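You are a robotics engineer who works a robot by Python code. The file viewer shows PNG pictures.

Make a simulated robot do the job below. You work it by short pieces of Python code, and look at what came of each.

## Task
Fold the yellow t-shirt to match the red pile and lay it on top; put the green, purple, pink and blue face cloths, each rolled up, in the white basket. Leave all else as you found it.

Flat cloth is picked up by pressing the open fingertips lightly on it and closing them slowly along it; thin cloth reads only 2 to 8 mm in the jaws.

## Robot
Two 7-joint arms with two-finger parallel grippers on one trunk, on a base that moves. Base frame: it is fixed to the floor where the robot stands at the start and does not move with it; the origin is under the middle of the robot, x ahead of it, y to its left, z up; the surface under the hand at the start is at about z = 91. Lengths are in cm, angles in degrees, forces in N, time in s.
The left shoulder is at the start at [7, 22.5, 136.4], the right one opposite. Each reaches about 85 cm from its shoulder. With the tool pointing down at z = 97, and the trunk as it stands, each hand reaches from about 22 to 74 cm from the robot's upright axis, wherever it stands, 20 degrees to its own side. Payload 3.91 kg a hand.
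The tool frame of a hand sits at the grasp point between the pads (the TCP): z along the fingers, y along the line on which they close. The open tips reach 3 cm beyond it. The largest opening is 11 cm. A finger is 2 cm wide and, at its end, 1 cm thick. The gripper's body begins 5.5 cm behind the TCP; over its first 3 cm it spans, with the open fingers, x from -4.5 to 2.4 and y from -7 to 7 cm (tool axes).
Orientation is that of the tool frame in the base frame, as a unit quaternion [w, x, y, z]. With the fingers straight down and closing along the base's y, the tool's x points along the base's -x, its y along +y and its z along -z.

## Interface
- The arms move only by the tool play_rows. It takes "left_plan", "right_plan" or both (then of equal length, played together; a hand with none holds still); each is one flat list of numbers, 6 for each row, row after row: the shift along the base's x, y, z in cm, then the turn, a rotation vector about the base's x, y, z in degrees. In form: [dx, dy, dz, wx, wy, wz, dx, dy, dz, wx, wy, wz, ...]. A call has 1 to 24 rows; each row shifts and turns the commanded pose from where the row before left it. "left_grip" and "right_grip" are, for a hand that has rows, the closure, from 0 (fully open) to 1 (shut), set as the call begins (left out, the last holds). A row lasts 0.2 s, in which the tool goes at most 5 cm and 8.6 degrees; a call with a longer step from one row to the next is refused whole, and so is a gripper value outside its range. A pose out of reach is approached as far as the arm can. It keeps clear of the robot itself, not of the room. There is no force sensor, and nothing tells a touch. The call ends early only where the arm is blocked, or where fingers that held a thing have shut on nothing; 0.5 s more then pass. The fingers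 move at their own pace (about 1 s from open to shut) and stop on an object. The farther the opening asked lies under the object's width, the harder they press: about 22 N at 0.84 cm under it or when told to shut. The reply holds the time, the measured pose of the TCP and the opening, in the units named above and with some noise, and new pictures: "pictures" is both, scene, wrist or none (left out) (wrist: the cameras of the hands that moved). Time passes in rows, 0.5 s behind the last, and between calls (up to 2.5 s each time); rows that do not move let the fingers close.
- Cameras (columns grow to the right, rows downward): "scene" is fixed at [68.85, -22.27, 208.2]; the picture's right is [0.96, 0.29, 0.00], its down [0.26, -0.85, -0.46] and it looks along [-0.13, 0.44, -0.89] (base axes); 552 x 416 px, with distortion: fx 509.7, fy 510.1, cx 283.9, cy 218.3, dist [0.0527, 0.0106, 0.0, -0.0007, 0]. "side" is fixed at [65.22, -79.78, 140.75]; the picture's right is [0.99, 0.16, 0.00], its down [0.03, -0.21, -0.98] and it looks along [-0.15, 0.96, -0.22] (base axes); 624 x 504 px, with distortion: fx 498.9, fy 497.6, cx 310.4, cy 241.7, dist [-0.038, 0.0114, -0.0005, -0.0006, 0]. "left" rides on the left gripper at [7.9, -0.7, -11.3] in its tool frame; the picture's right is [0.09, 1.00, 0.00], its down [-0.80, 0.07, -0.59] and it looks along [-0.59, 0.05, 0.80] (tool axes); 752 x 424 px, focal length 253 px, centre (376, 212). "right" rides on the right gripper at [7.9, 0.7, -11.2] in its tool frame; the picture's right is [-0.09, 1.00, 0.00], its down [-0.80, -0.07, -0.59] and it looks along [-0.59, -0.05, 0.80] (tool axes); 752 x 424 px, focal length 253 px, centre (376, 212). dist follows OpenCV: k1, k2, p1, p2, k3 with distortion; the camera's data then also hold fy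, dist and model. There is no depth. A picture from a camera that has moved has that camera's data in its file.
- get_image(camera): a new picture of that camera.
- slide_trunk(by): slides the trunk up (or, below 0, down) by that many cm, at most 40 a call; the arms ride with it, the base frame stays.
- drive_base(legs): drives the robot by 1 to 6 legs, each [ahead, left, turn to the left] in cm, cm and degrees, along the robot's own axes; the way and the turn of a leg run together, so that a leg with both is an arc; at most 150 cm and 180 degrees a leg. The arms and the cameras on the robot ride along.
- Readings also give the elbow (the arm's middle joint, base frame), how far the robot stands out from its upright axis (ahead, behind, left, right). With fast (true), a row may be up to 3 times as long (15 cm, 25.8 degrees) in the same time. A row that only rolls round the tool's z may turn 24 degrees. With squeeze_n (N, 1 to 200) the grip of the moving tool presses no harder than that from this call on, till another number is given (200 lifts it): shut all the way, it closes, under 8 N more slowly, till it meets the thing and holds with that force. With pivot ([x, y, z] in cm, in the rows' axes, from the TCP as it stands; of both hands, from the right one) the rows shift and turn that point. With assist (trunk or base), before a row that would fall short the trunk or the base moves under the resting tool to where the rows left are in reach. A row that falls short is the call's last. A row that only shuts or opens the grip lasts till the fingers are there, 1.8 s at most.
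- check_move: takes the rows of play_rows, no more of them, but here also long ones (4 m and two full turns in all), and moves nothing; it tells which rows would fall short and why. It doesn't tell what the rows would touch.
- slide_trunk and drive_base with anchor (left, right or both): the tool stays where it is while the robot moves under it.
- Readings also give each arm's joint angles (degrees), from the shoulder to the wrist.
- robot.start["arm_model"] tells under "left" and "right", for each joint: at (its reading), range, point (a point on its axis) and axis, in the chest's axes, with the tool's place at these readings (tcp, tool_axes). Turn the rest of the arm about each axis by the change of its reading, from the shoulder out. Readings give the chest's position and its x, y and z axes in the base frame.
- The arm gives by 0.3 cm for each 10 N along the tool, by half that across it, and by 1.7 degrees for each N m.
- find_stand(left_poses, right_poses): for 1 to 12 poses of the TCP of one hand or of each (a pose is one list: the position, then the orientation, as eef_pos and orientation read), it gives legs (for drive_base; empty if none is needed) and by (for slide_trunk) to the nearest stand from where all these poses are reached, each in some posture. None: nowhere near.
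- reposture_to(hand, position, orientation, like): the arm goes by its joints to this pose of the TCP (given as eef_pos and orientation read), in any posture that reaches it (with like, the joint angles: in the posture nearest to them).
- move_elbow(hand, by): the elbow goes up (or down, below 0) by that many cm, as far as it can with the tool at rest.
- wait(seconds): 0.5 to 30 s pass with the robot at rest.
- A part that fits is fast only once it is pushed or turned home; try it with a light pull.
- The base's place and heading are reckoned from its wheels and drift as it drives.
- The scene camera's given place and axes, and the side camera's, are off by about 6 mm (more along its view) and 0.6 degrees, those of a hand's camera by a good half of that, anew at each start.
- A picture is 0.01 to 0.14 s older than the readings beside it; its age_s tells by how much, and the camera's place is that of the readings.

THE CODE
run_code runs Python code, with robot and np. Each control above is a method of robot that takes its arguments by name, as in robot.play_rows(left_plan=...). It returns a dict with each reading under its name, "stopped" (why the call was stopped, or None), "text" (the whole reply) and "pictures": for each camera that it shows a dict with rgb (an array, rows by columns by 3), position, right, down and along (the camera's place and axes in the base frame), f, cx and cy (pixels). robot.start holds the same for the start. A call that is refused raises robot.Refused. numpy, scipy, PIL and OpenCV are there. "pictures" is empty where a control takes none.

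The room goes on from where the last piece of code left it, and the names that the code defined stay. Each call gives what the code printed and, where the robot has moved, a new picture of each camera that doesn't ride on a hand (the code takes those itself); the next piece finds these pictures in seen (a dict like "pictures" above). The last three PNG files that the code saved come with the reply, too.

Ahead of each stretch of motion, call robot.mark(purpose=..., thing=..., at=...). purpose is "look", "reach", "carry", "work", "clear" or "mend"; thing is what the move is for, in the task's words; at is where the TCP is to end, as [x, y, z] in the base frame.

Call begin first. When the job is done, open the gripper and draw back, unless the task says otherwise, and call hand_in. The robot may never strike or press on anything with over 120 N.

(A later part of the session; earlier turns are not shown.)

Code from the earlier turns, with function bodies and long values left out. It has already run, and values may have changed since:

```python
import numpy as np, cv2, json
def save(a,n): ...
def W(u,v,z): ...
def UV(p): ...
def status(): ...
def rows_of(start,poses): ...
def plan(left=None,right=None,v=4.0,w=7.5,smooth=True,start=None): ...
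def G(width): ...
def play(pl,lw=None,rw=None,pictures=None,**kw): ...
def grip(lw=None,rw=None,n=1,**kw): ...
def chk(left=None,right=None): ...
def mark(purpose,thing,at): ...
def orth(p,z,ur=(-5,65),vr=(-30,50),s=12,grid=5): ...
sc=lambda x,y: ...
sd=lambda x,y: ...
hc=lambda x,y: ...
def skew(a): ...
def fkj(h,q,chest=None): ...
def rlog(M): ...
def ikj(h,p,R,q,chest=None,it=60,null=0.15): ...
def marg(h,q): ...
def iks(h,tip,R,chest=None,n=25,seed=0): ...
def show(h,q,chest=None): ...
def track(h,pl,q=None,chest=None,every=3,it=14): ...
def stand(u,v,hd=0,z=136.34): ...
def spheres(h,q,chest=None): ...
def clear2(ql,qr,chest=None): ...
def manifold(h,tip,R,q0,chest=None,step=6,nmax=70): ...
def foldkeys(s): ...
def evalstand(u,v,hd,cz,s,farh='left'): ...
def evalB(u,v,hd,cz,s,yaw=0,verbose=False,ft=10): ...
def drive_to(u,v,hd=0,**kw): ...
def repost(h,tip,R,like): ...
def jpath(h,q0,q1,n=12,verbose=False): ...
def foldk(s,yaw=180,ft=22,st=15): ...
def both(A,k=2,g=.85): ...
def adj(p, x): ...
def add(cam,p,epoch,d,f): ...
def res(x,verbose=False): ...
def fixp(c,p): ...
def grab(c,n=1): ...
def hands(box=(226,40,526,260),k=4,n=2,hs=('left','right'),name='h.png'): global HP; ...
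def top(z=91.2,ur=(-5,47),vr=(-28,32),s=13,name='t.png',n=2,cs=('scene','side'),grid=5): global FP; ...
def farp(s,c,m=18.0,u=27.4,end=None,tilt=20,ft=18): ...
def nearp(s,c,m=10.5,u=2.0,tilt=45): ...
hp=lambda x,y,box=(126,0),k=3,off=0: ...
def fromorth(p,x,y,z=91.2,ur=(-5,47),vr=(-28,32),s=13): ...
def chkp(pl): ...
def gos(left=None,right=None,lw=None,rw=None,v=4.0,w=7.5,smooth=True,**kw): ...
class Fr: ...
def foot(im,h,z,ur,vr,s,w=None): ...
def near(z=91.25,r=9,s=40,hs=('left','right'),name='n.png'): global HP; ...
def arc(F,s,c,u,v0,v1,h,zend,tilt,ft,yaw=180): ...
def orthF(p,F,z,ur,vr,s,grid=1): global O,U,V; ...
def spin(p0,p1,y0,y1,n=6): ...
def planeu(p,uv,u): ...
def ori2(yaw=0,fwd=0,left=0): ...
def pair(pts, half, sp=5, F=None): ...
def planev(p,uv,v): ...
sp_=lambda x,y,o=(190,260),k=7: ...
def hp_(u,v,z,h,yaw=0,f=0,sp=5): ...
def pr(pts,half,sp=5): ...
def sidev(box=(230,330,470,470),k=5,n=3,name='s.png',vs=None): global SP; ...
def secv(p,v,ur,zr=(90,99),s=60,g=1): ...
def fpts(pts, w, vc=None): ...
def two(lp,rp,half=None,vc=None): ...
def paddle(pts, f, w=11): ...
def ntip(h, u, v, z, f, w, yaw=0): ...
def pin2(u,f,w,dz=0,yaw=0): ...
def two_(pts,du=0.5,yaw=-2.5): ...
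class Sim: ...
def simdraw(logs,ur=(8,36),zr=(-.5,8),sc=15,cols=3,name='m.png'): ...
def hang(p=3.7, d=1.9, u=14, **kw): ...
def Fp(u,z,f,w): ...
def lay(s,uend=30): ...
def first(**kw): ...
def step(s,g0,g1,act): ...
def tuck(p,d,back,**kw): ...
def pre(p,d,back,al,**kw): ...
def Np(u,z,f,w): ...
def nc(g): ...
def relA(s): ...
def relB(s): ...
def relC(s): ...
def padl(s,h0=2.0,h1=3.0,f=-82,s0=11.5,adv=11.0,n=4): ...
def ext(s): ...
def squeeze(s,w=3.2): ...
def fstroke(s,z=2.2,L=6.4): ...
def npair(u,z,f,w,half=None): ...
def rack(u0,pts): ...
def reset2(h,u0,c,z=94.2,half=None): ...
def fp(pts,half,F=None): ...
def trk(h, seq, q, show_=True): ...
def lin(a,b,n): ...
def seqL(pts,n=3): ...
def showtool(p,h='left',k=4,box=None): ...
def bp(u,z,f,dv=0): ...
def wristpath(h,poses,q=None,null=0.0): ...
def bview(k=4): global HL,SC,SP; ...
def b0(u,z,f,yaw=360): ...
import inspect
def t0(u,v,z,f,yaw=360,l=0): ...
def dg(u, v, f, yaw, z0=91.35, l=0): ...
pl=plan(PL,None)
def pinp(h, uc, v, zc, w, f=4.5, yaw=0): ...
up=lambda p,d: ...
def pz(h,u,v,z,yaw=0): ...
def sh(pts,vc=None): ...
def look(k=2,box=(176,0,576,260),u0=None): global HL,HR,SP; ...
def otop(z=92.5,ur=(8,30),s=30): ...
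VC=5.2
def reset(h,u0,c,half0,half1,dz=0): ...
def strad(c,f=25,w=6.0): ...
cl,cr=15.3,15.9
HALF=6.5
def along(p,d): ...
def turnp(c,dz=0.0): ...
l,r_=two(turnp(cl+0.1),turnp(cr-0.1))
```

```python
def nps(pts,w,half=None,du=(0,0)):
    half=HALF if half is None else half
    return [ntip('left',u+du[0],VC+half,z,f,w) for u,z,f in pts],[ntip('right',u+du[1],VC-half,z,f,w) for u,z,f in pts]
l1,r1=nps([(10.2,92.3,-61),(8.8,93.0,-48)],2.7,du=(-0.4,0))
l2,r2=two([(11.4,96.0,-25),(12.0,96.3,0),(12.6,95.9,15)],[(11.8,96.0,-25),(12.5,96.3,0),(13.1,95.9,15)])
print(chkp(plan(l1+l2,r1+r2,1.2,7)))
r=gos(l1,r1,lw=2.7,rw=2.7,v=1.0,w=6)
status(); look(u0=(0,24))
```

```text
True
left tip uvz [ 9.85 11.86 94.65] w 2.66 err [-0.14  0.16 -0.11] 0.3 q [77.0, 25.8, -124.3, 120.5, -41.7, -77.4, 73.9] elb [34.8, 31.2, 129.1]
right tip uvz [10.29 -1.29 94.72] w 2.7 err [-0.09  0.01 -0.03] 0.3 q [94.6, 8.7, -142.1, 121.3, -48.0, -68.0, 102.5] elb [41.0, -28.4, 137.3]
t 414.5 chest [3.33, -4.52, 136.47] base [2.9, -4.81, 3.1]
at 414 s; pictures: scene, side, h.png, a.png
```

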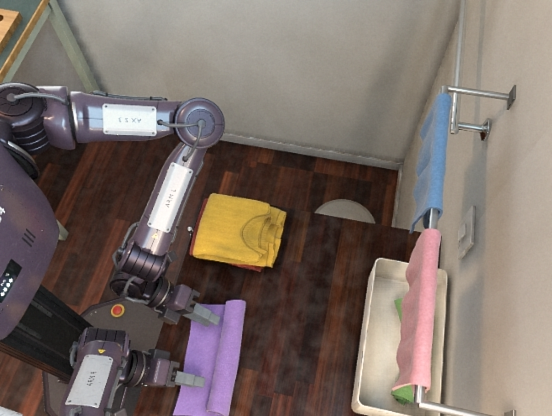

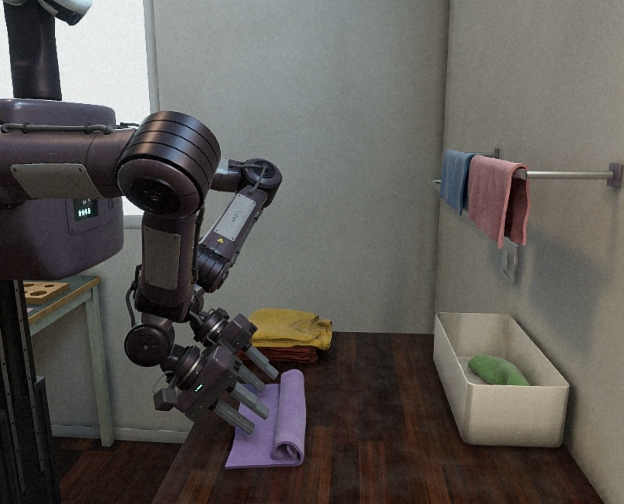

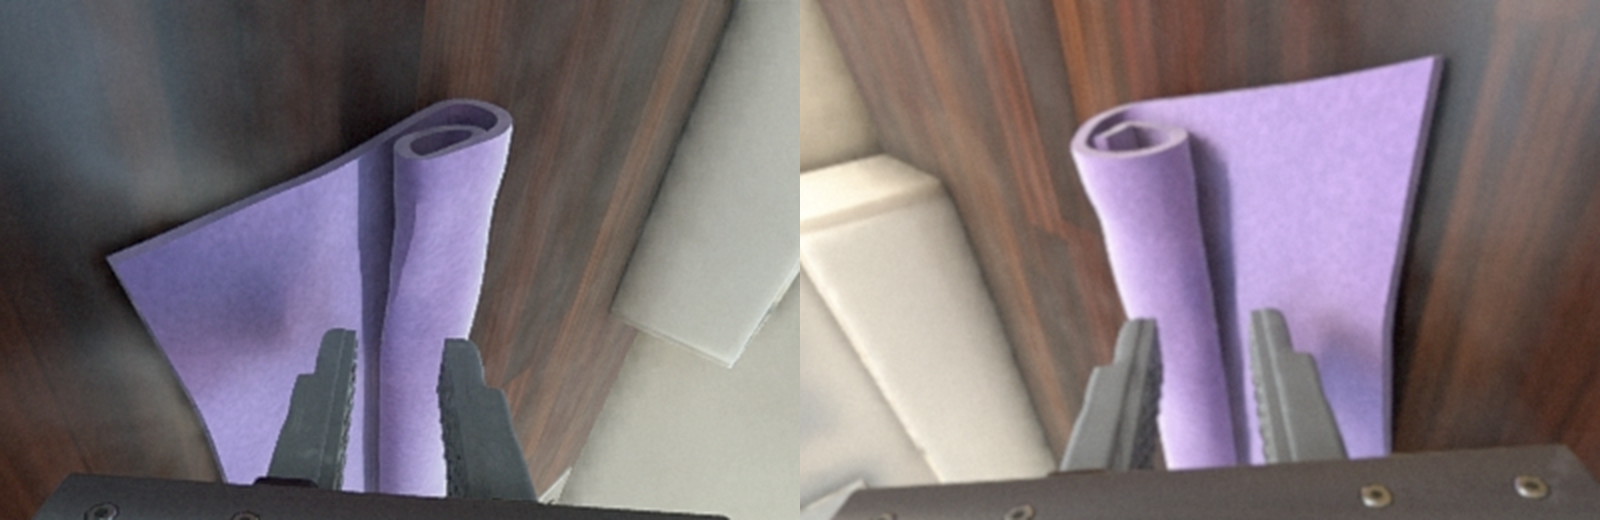

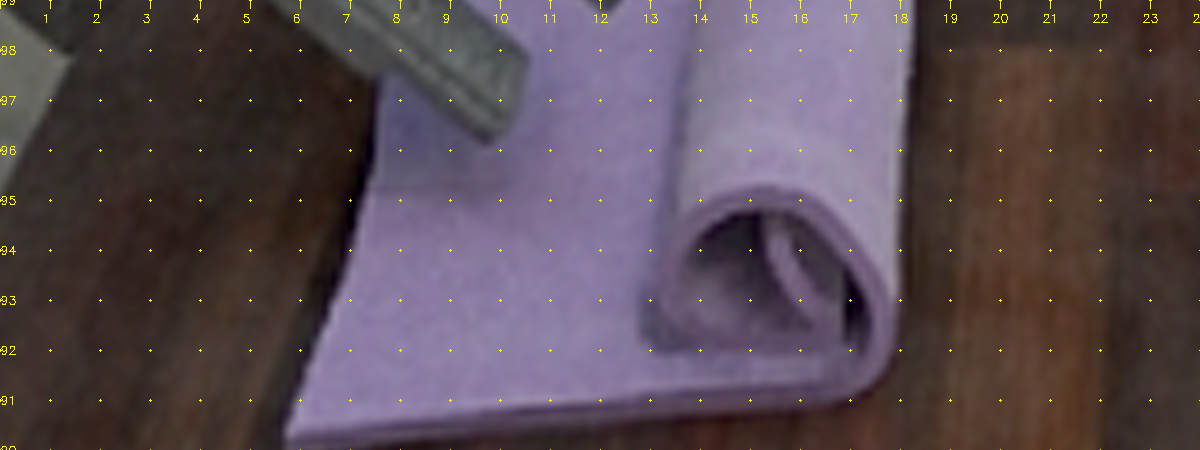

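```python
HL=grab('left',4); HR=grab('right',4); SP=grab('side',6)
save(np.hstack([secv(HL,17.6,(11,20),(90,97),90),secv(HR,-6.3,(11,20),(90,97),90)]),'h.png')
save(secv(SP,VC-12,(10,22),(90,97),90),'a.png')
otop(92.7,(3,25))
```

```text
at 414 s; pictures: h.png, a.png, b.png
```

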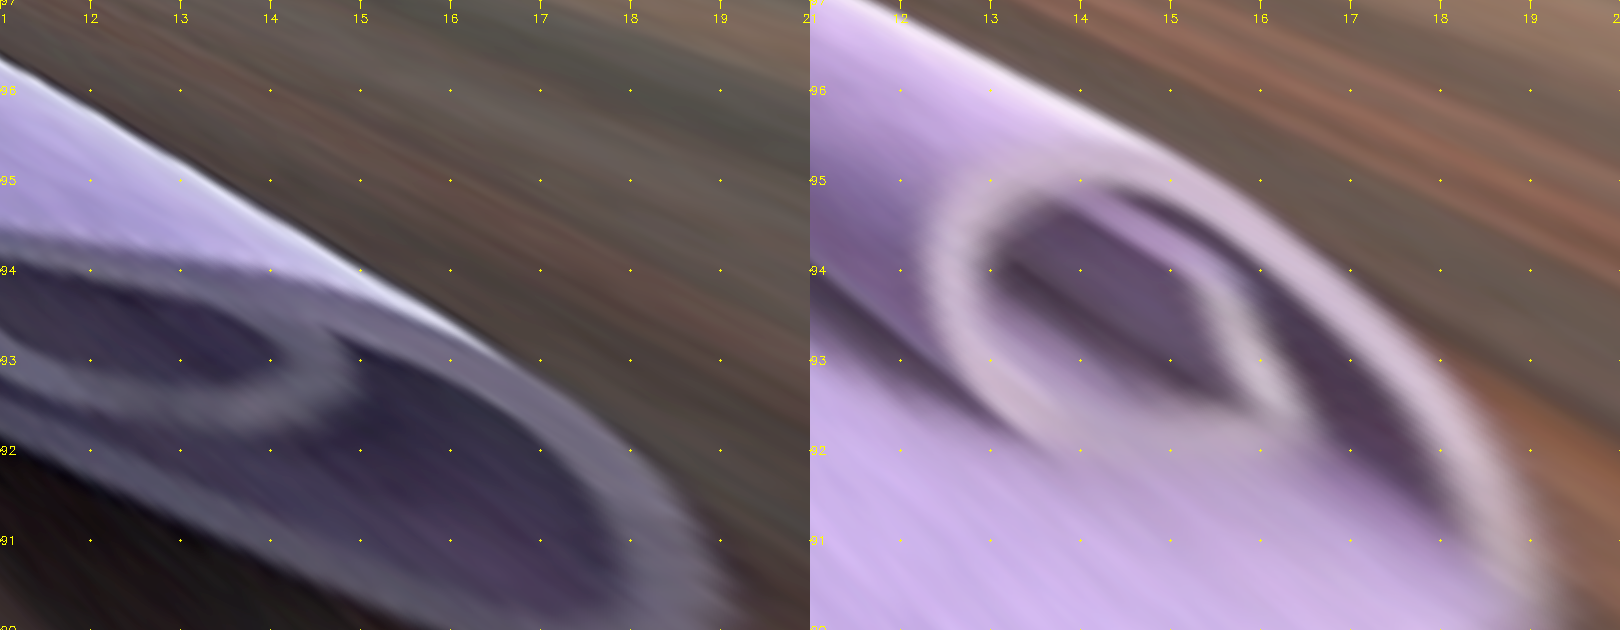

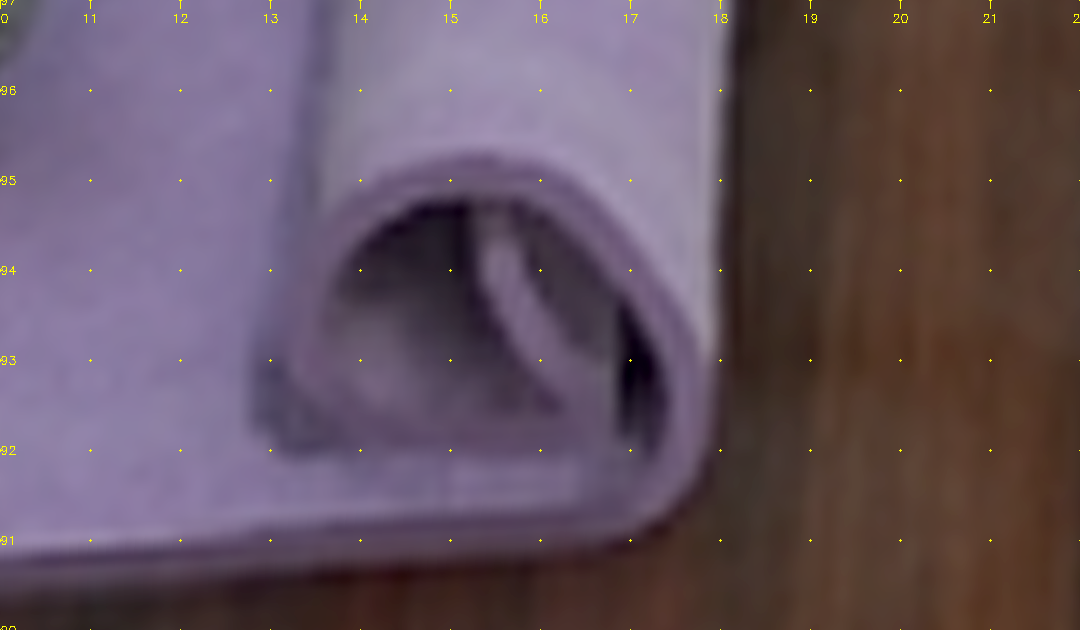

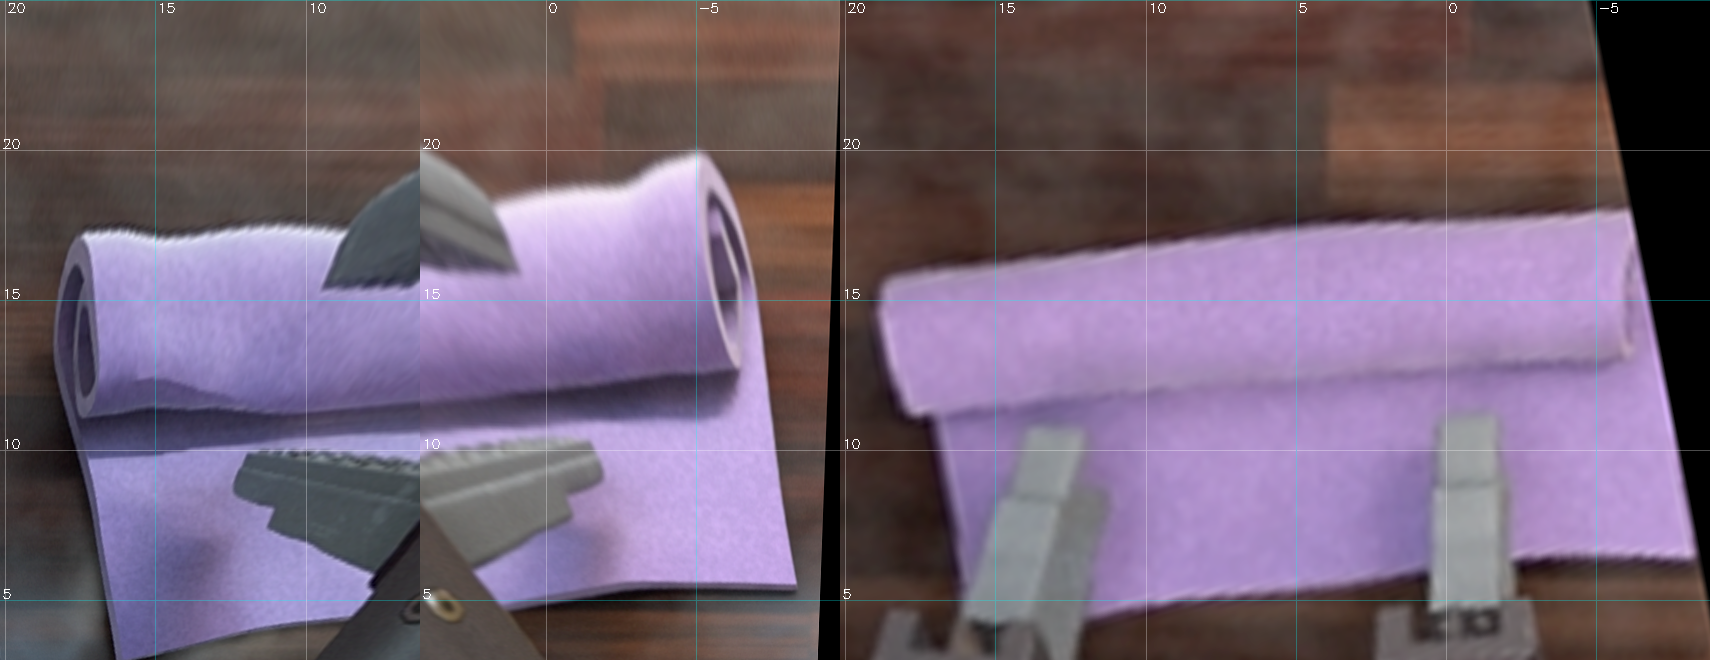

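```python
F=Fr(14.75,5.3,4.8)
print(UV(F.W(0,6.3,93)),UV(F.W(0,-6.3,93)))
def fp_(pts,half=6.3): return pair([(u,0,z,f) for u,z,f in pts],half,5,F)
mark('reach','purple face cloth',F.W(2.4,0,97))
l,r_=fp_([(-3.3,97.0,-38),(1.3,97.1,-18),(2.7,95.8,-11),(2.9,94.1,-10)])
r=gos(l,r_,lw=2.4,rw=2.4,v=2.0)
mark('work','purple face cloth',F.W(-5.5,0,97))
l,r_=fp_([(-0.5,94.0,-10),(-1.9,93.8,-4),(-3.1,93.85,3)])
r=gos(l,r_,v=0.9,w=4)
status(); look(u0=(0,24)); otop(92.7,(1,23))
```

```text
[14.22 11.58 93.  ] [15.28 -0.98 93.  ]
left tip uvz [11.06 11.36 93.81] w 2.36 err [-0.07  0.04 -0.04] 0.3 q [77.3, 26.5, -98.8, 96.0, -72.4, -8.8, 74.6] elb [35.0, 31.3, 130.0]
right tip uvz [12.16 -1.18 93.83] w 2.39 err [-0.02  0.05 -0.02] 0.3 q [95.9, 21.8, -123.3, 96.6, -54.8, 6.6, 67.7] elb [39.9, -34.8, 138.2]
t 419.1 chest [3.46, -4.55, 136.4] base [2.9, -4.81, 3.1]
at 419 s; pictures: scene, side, h.png, a.png, b.png
```

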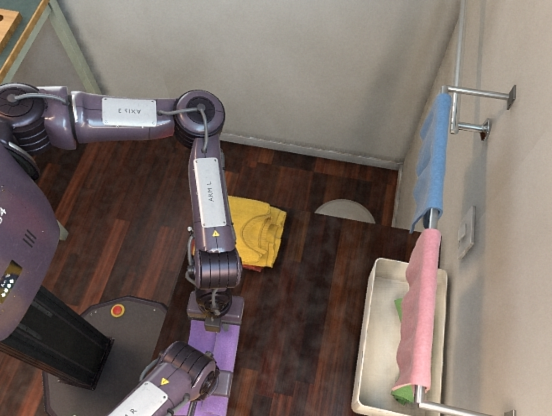

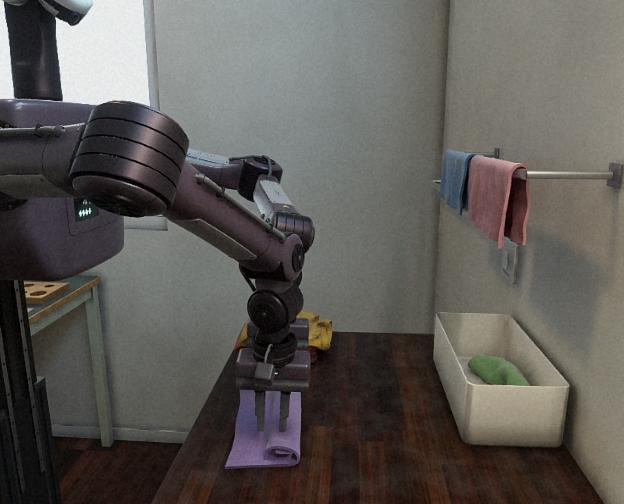

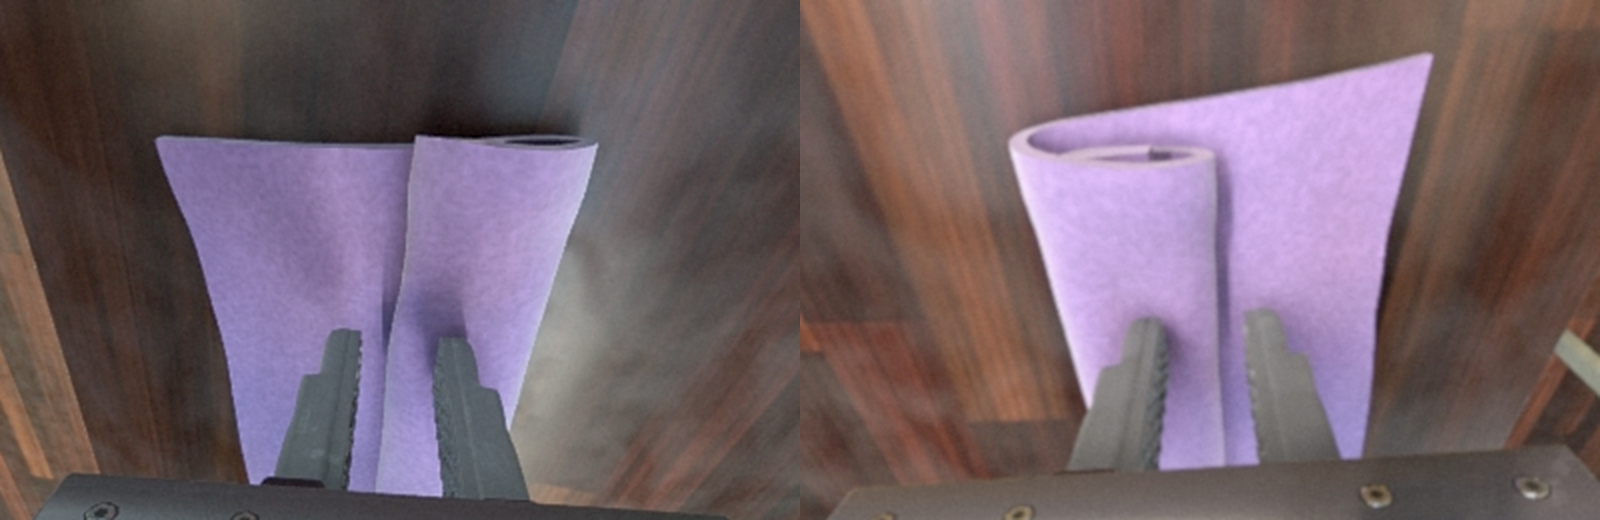

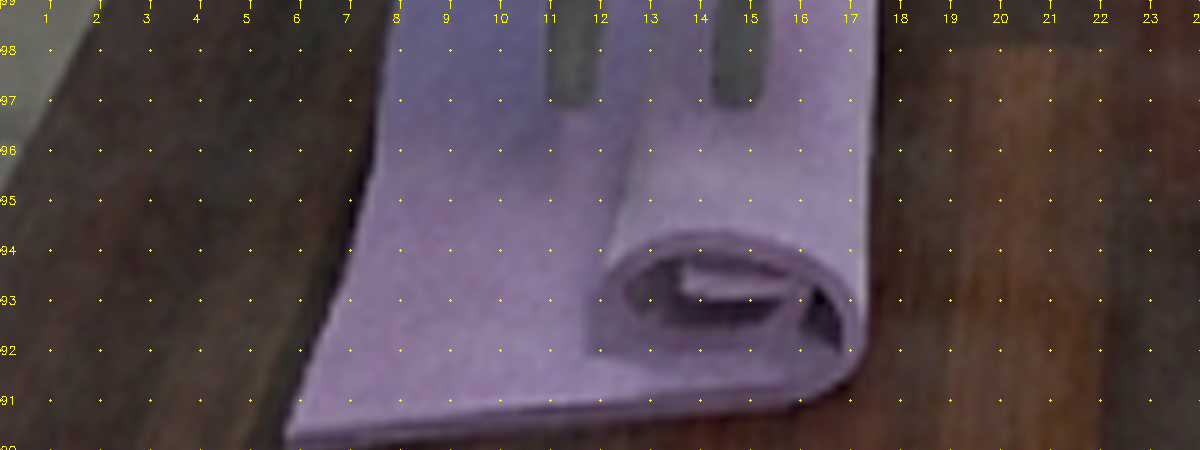

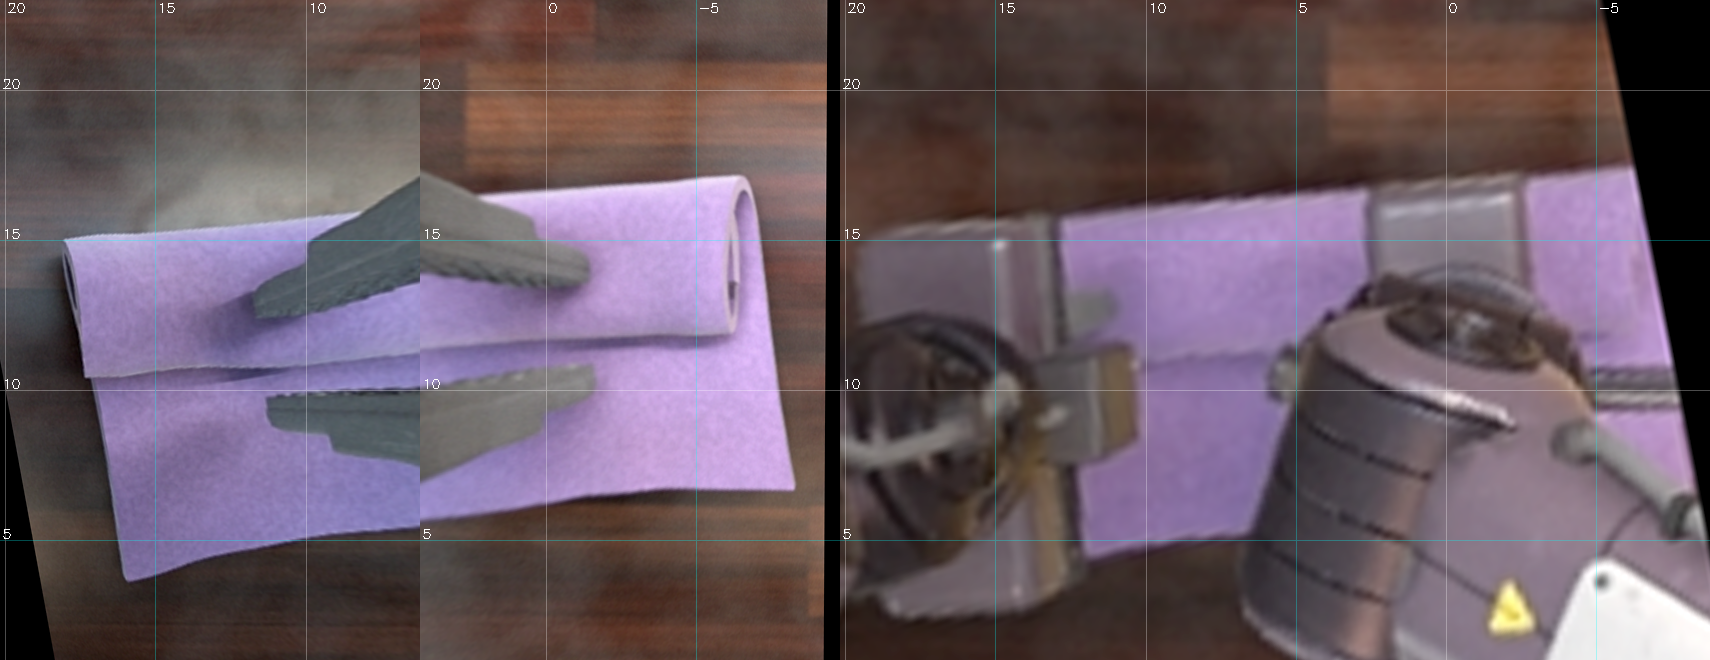

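```python
F=Fr(13.75,5.2,5.0); HALF=6.5
s0=strad(0.15); print(s0)
l,r_=fp_([(-1.9,96.2,6),(-0.1,97.2,17),along(s0,2.3),s0],HALF)
mark('reach','purple face cloth',F.W(1.4,0,95.6))
r=gos(None,r_,rw=6.0,v=2.2)
r=gos(l,None,lw=6.0,v=2.2)
status(); look(u0=(0,24))
```

```text
(np.float64(0.09892674302436907), np.float64(92.8904730469628), 25)
left tip uvz [13.25 11.84 92.82] w 5.92 err [-0.06  0.16 -0.07] 0.3 q [84.2, 12.4, -114.7, 66.1, -71.1, 29.0, 61.4] elb [37.8, 24.5, 132.7]
right tip uvz [14.47 -1.17 92.95] w 5.99 err [0.04 0.1  0.06] 0.2 q [89.6, 4.0, -128.8, 60.3, -67.1, 40.4, 50.8] elb [41.0, -25.6, 135.1]
t 422.4 chest [3.5, -4.48, 136.57] base [2.9, -4.81, 3.1]
at 422 s; pictures: scene, side, h.png, a.png
```

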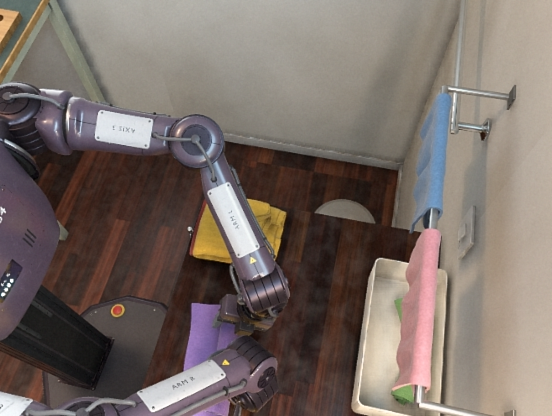

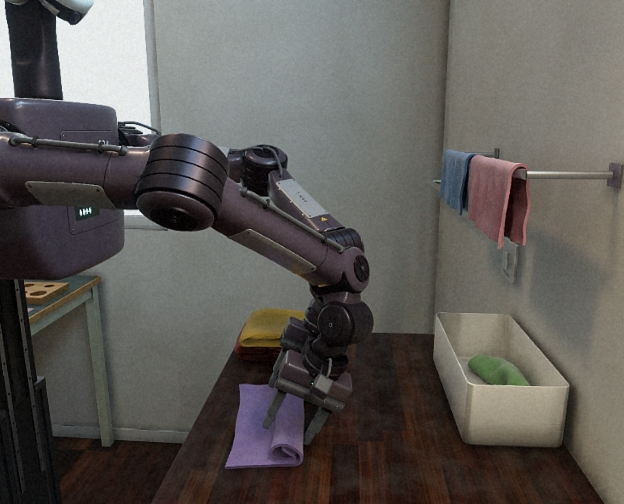

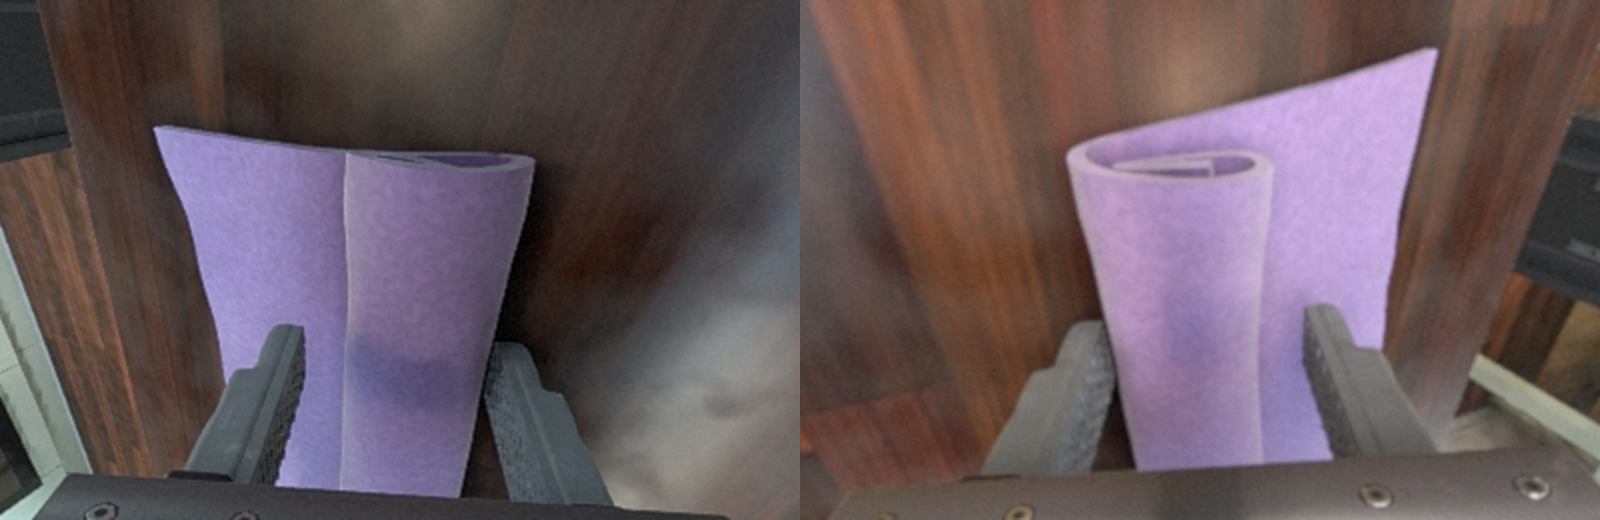

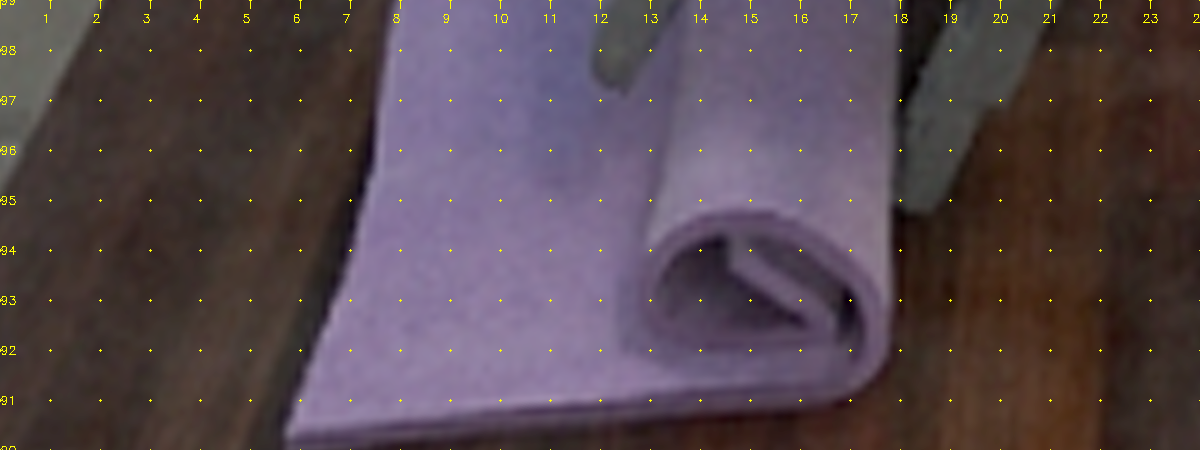

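```python
c=0.7
mark('work','purple face cloth',F.W(-5.4,0,94.7))
l,r_=fp_([(c-0.4,92.1,25)],HALF)
r=gos(l,r_,lw=1.7,rw=1.7,v=0.23)
l,r_=fp_([(c-0.6,92.7,0),(c-1.3,93.0,-25),(c-2.2,93.3,-48),(c-3.4,93.5,-68)],HALF)
r=gos(l,r_,v=1.0,w=7.5)
status(); look(u0=(0,24)); otop(92.7,(-1,21))
```

```text
left tip uvz [10.36 11.6  93.48] w 1.55 err [-0.15  0.15 -0.02] 0.2 q [61.1, 15.2, -122.4, 105.0, -64.4, -105.3, 98.5] elb [33.5, 25.8, 121.3]
right tip uvz [11.55 -1.43 93.56] w 1.69 err [-0.08  0.08  0.06] 0.1 q [45.7, 33.6, -128.3, 106.0, 82.0, -45.1, -48.1] elb [29.4, -41.0, 117.5]
t 428.2 chest [3.26, -4.59, 136.44] base [2.9, -4.81, 3.1]
at 428 s; pictures: scene, side, h.png, a.png, b.png
```

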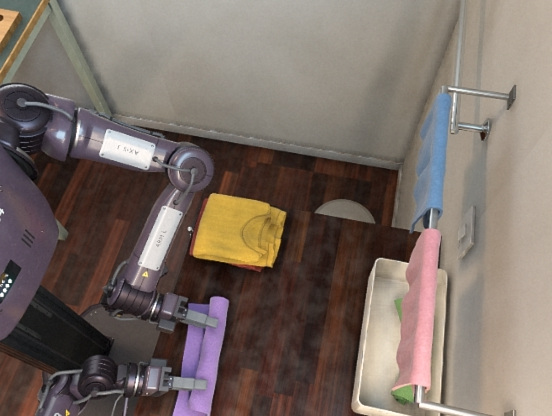

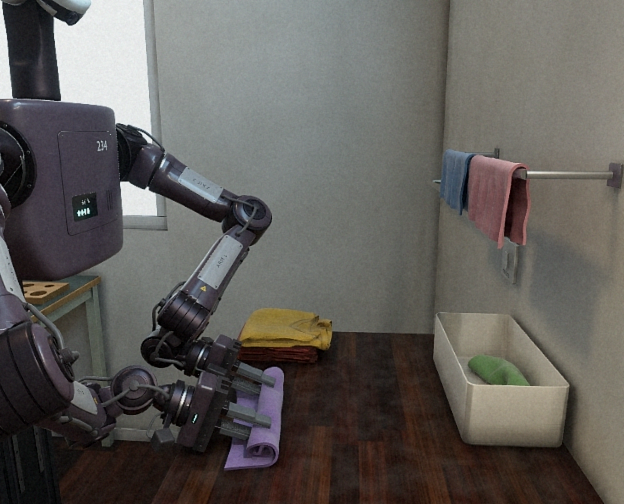

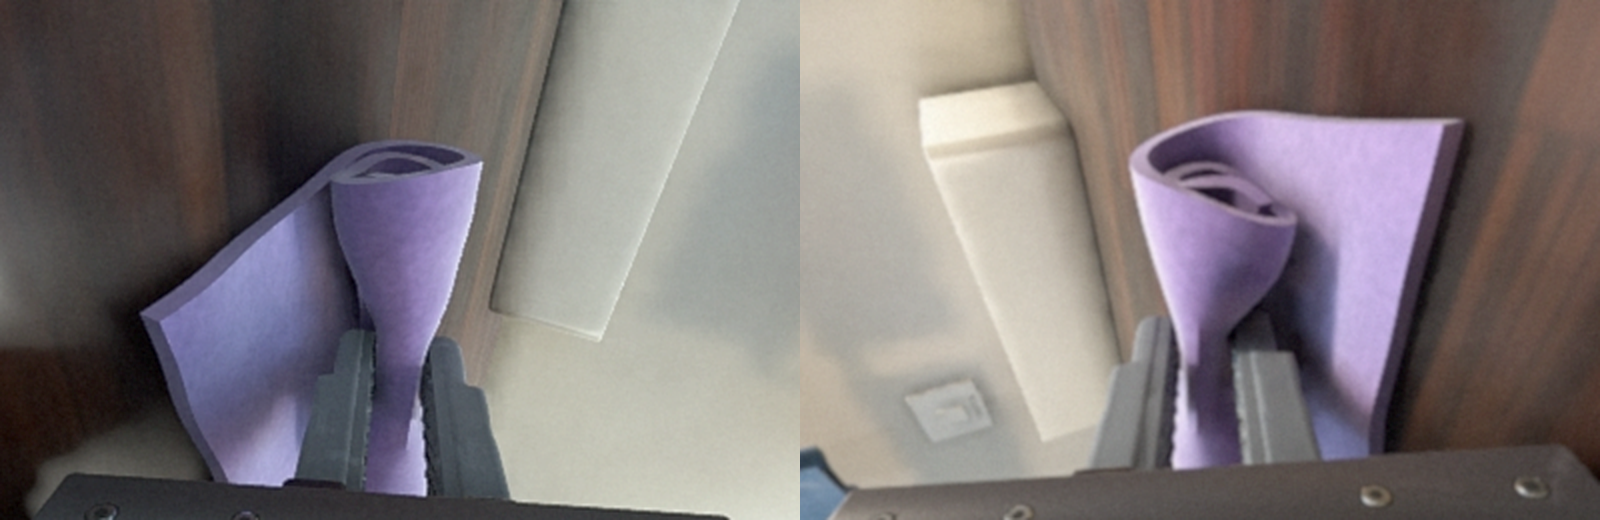

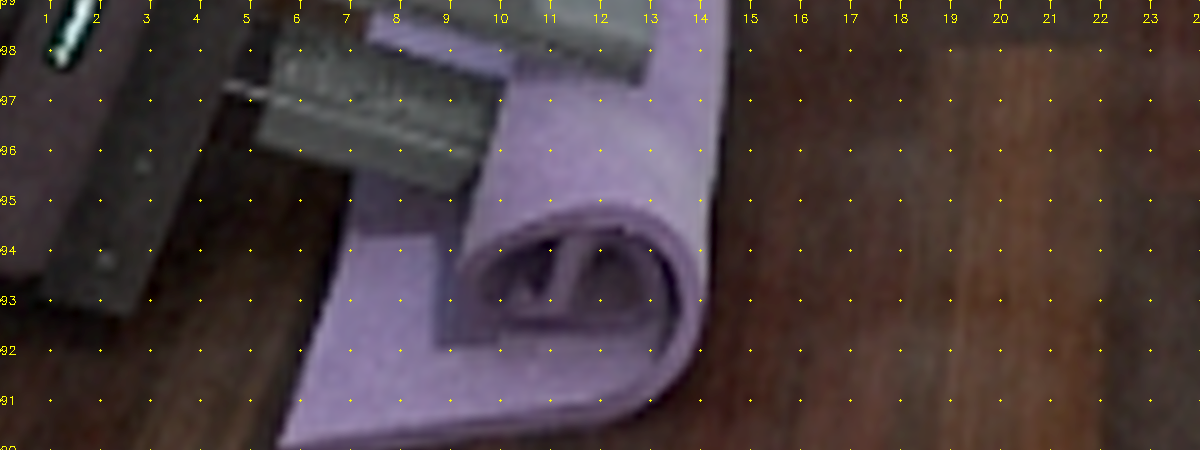

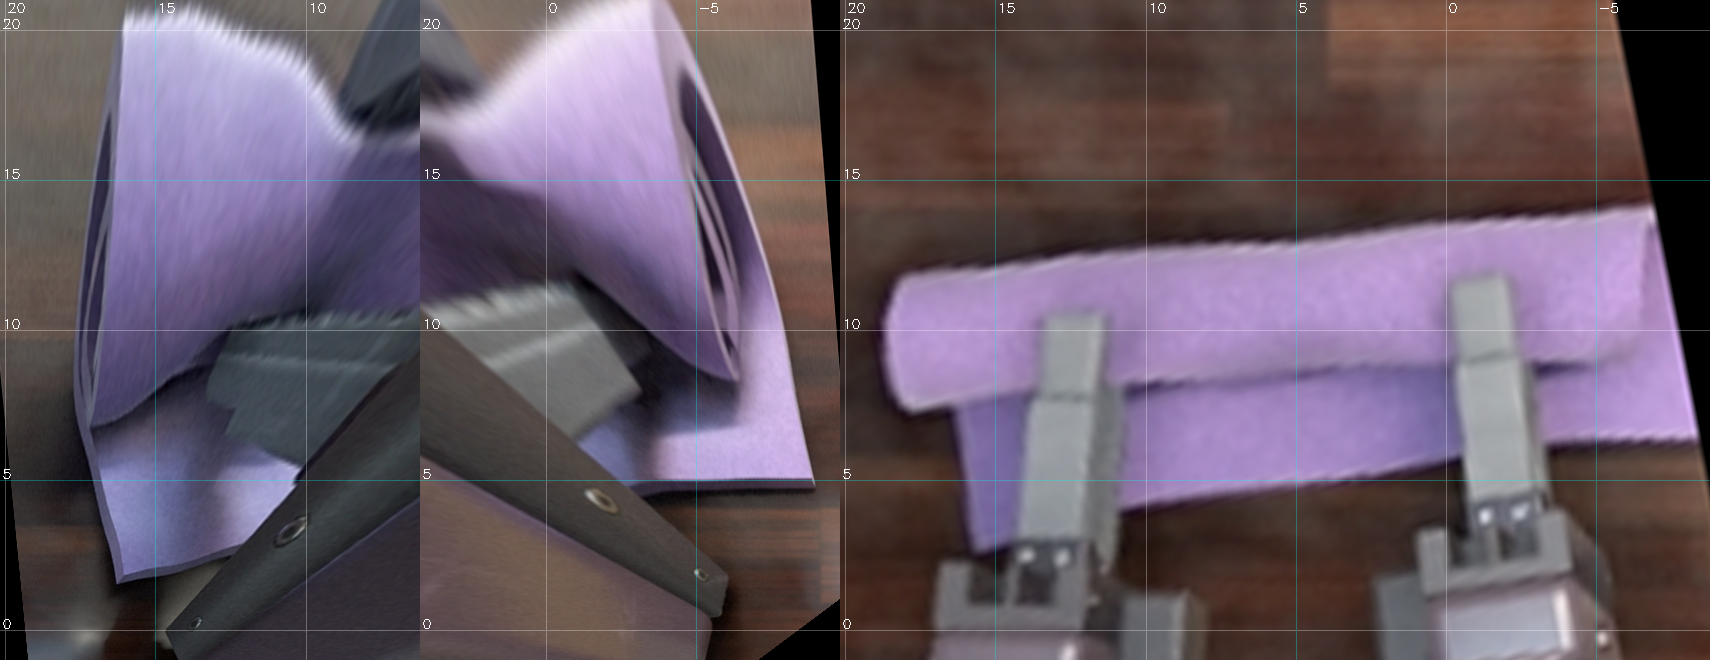

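```python
F=Fr(10.85,5.0,5.0)
def npF(pts,w,half=None):
    half=HALF if half is None else half
    out=[]
    for h,sg in(('left',1),('right',-1)):
        o=[]
        for u,z,f in pts:
            p=UV(F.W(u,sg*half,z)); o.append(ntip(h,p[0],p[1],z,f,w,5.0))
        out.append(o)
    return out
l1,r1=npF([(-1.9,92.3,-61),(-3.2,93.0,-48)],2.7)
s0=strad(0.7)
l2,r2=fp_([(-0.3,96.2,-25),(0.8,96.6,0),(1.4,95.8,17),along(s0,1.2),s0],HALF)
pl=plan(None,r1+r2,1.6,8); print(len(pl['right']),chkp(pl))
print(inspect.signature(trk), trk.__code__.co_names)
wristpath('right',r1+r2,null=0.1)
pl=plan(l1+l2,None,1.6,8); print(len(pl['left']),chkp(pl))
wristpath('left',l1+l2,null=0.1)
```

```text
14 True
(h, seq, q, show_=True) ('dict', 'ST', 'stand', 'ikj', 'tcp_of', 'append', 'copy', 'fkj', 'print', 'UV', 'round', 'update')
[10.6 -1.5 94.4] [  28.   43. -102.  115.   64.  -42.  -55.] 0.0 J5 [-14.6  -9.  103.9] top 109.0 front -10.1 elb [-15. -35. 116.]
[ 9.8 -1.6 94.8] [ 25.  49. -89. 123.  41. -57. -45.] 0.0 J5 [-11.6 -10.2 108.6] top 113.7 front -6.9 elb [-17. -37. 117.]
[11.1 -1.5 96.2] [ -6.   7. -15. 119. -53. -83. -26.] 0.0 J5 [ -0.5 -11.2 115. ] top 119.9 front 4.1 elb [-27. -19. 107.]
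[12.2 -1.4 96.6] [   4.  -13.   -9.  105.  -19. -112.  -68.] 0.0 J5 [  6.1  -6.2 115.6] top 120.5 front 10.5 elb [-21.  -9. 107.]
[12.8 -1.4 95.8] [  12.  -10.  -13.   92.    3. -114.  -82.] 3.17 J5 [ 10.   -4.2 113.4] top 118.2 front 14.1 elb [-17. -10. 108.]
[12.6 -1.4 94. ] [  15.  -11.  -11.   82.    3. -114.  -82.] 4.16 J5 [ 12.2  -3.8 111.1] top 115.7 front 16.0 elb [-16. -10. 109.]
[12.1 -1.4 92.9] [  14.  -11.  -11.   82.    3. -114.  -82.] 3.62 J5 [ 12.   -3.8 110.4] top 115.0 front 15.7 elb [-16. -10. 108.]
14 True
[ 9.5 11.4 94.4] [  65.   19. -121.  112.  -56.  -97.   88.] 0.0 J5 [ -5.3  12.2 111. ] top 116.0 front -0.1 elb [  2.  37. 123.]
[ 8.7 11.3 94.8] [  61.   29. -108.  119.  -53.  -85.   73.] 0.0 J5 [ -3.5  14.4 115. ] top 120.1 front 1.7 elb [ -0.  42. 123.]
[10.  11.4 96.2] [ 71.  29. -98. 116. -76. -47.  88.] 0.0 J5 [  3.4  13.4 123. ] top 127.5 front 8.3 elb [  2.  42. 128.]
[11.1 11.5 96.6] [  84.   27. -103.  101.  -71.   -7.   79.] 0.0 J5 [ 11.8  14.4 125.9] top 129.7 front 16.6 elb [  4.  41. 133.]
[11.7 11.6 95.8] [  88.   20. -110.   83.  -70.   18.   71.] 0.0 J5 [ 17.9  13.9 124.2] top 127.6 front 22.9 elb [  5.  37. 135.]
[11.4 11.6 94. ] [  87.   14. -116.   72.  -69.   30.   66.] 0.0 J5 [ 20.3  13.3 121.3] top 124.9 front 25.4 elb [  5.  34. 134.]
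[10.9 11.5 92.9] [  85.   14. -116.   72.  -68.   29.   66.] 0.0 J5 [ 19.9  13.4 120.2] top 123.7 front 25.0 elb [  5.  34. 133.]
at 428 s; pictures: scene, side
```

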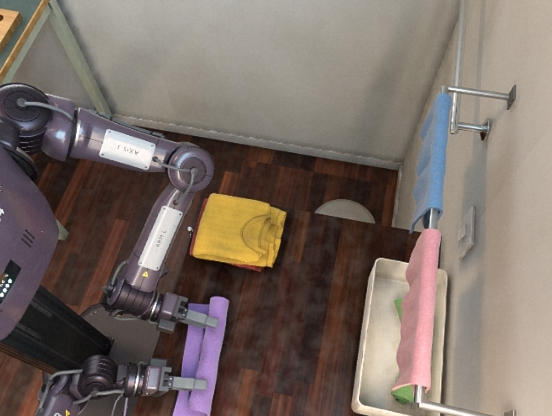

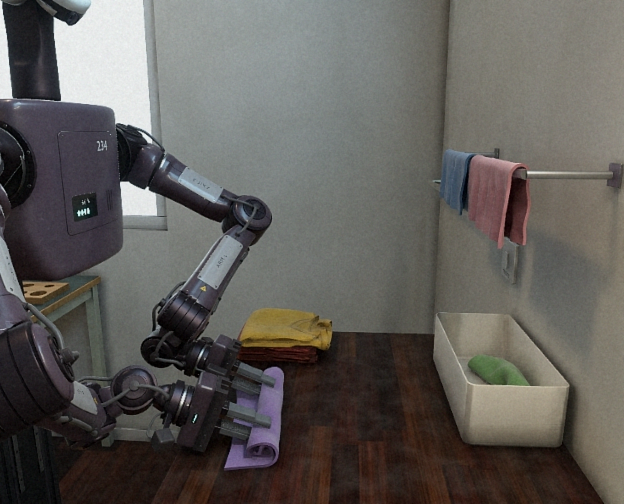

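```python
mark('reach','purple face cloth',F.W(1.9,-HALF,95.6))
r=gos(None,r1+[fp_([(-0.9,96.1,-32)],HALF)[1][0]],rw=2.7,v=1.2,w=7.5)
status(); look(u0=(0,24)); otop(92.7,(-1,21))
```

```text
left tip uvz [10.34 11.56 93.45] w 1.55 err [-0.17  0.12 -0.05] 0.2 q [61.1, 15.0, -122.5, 104.8, -64.3, -105.2, 98.7] elb [33.5, 25.7, 121.4]
right tip uvz [10.53 -1.54 96.13] w 2.7 err [0.01 0.02 0.04] 0.2 q [15.5, 39.3, -46.1, 122.9, -51.4, -67.5, 12.0] elb [19.7, -44.1, 113.6]
t 430.9 chest [3.25, -4.61, 136.5] base [2.9, -4.82, 3.1]
at 431 s; pictures: scene, side, h.png, a.png, b.png
```

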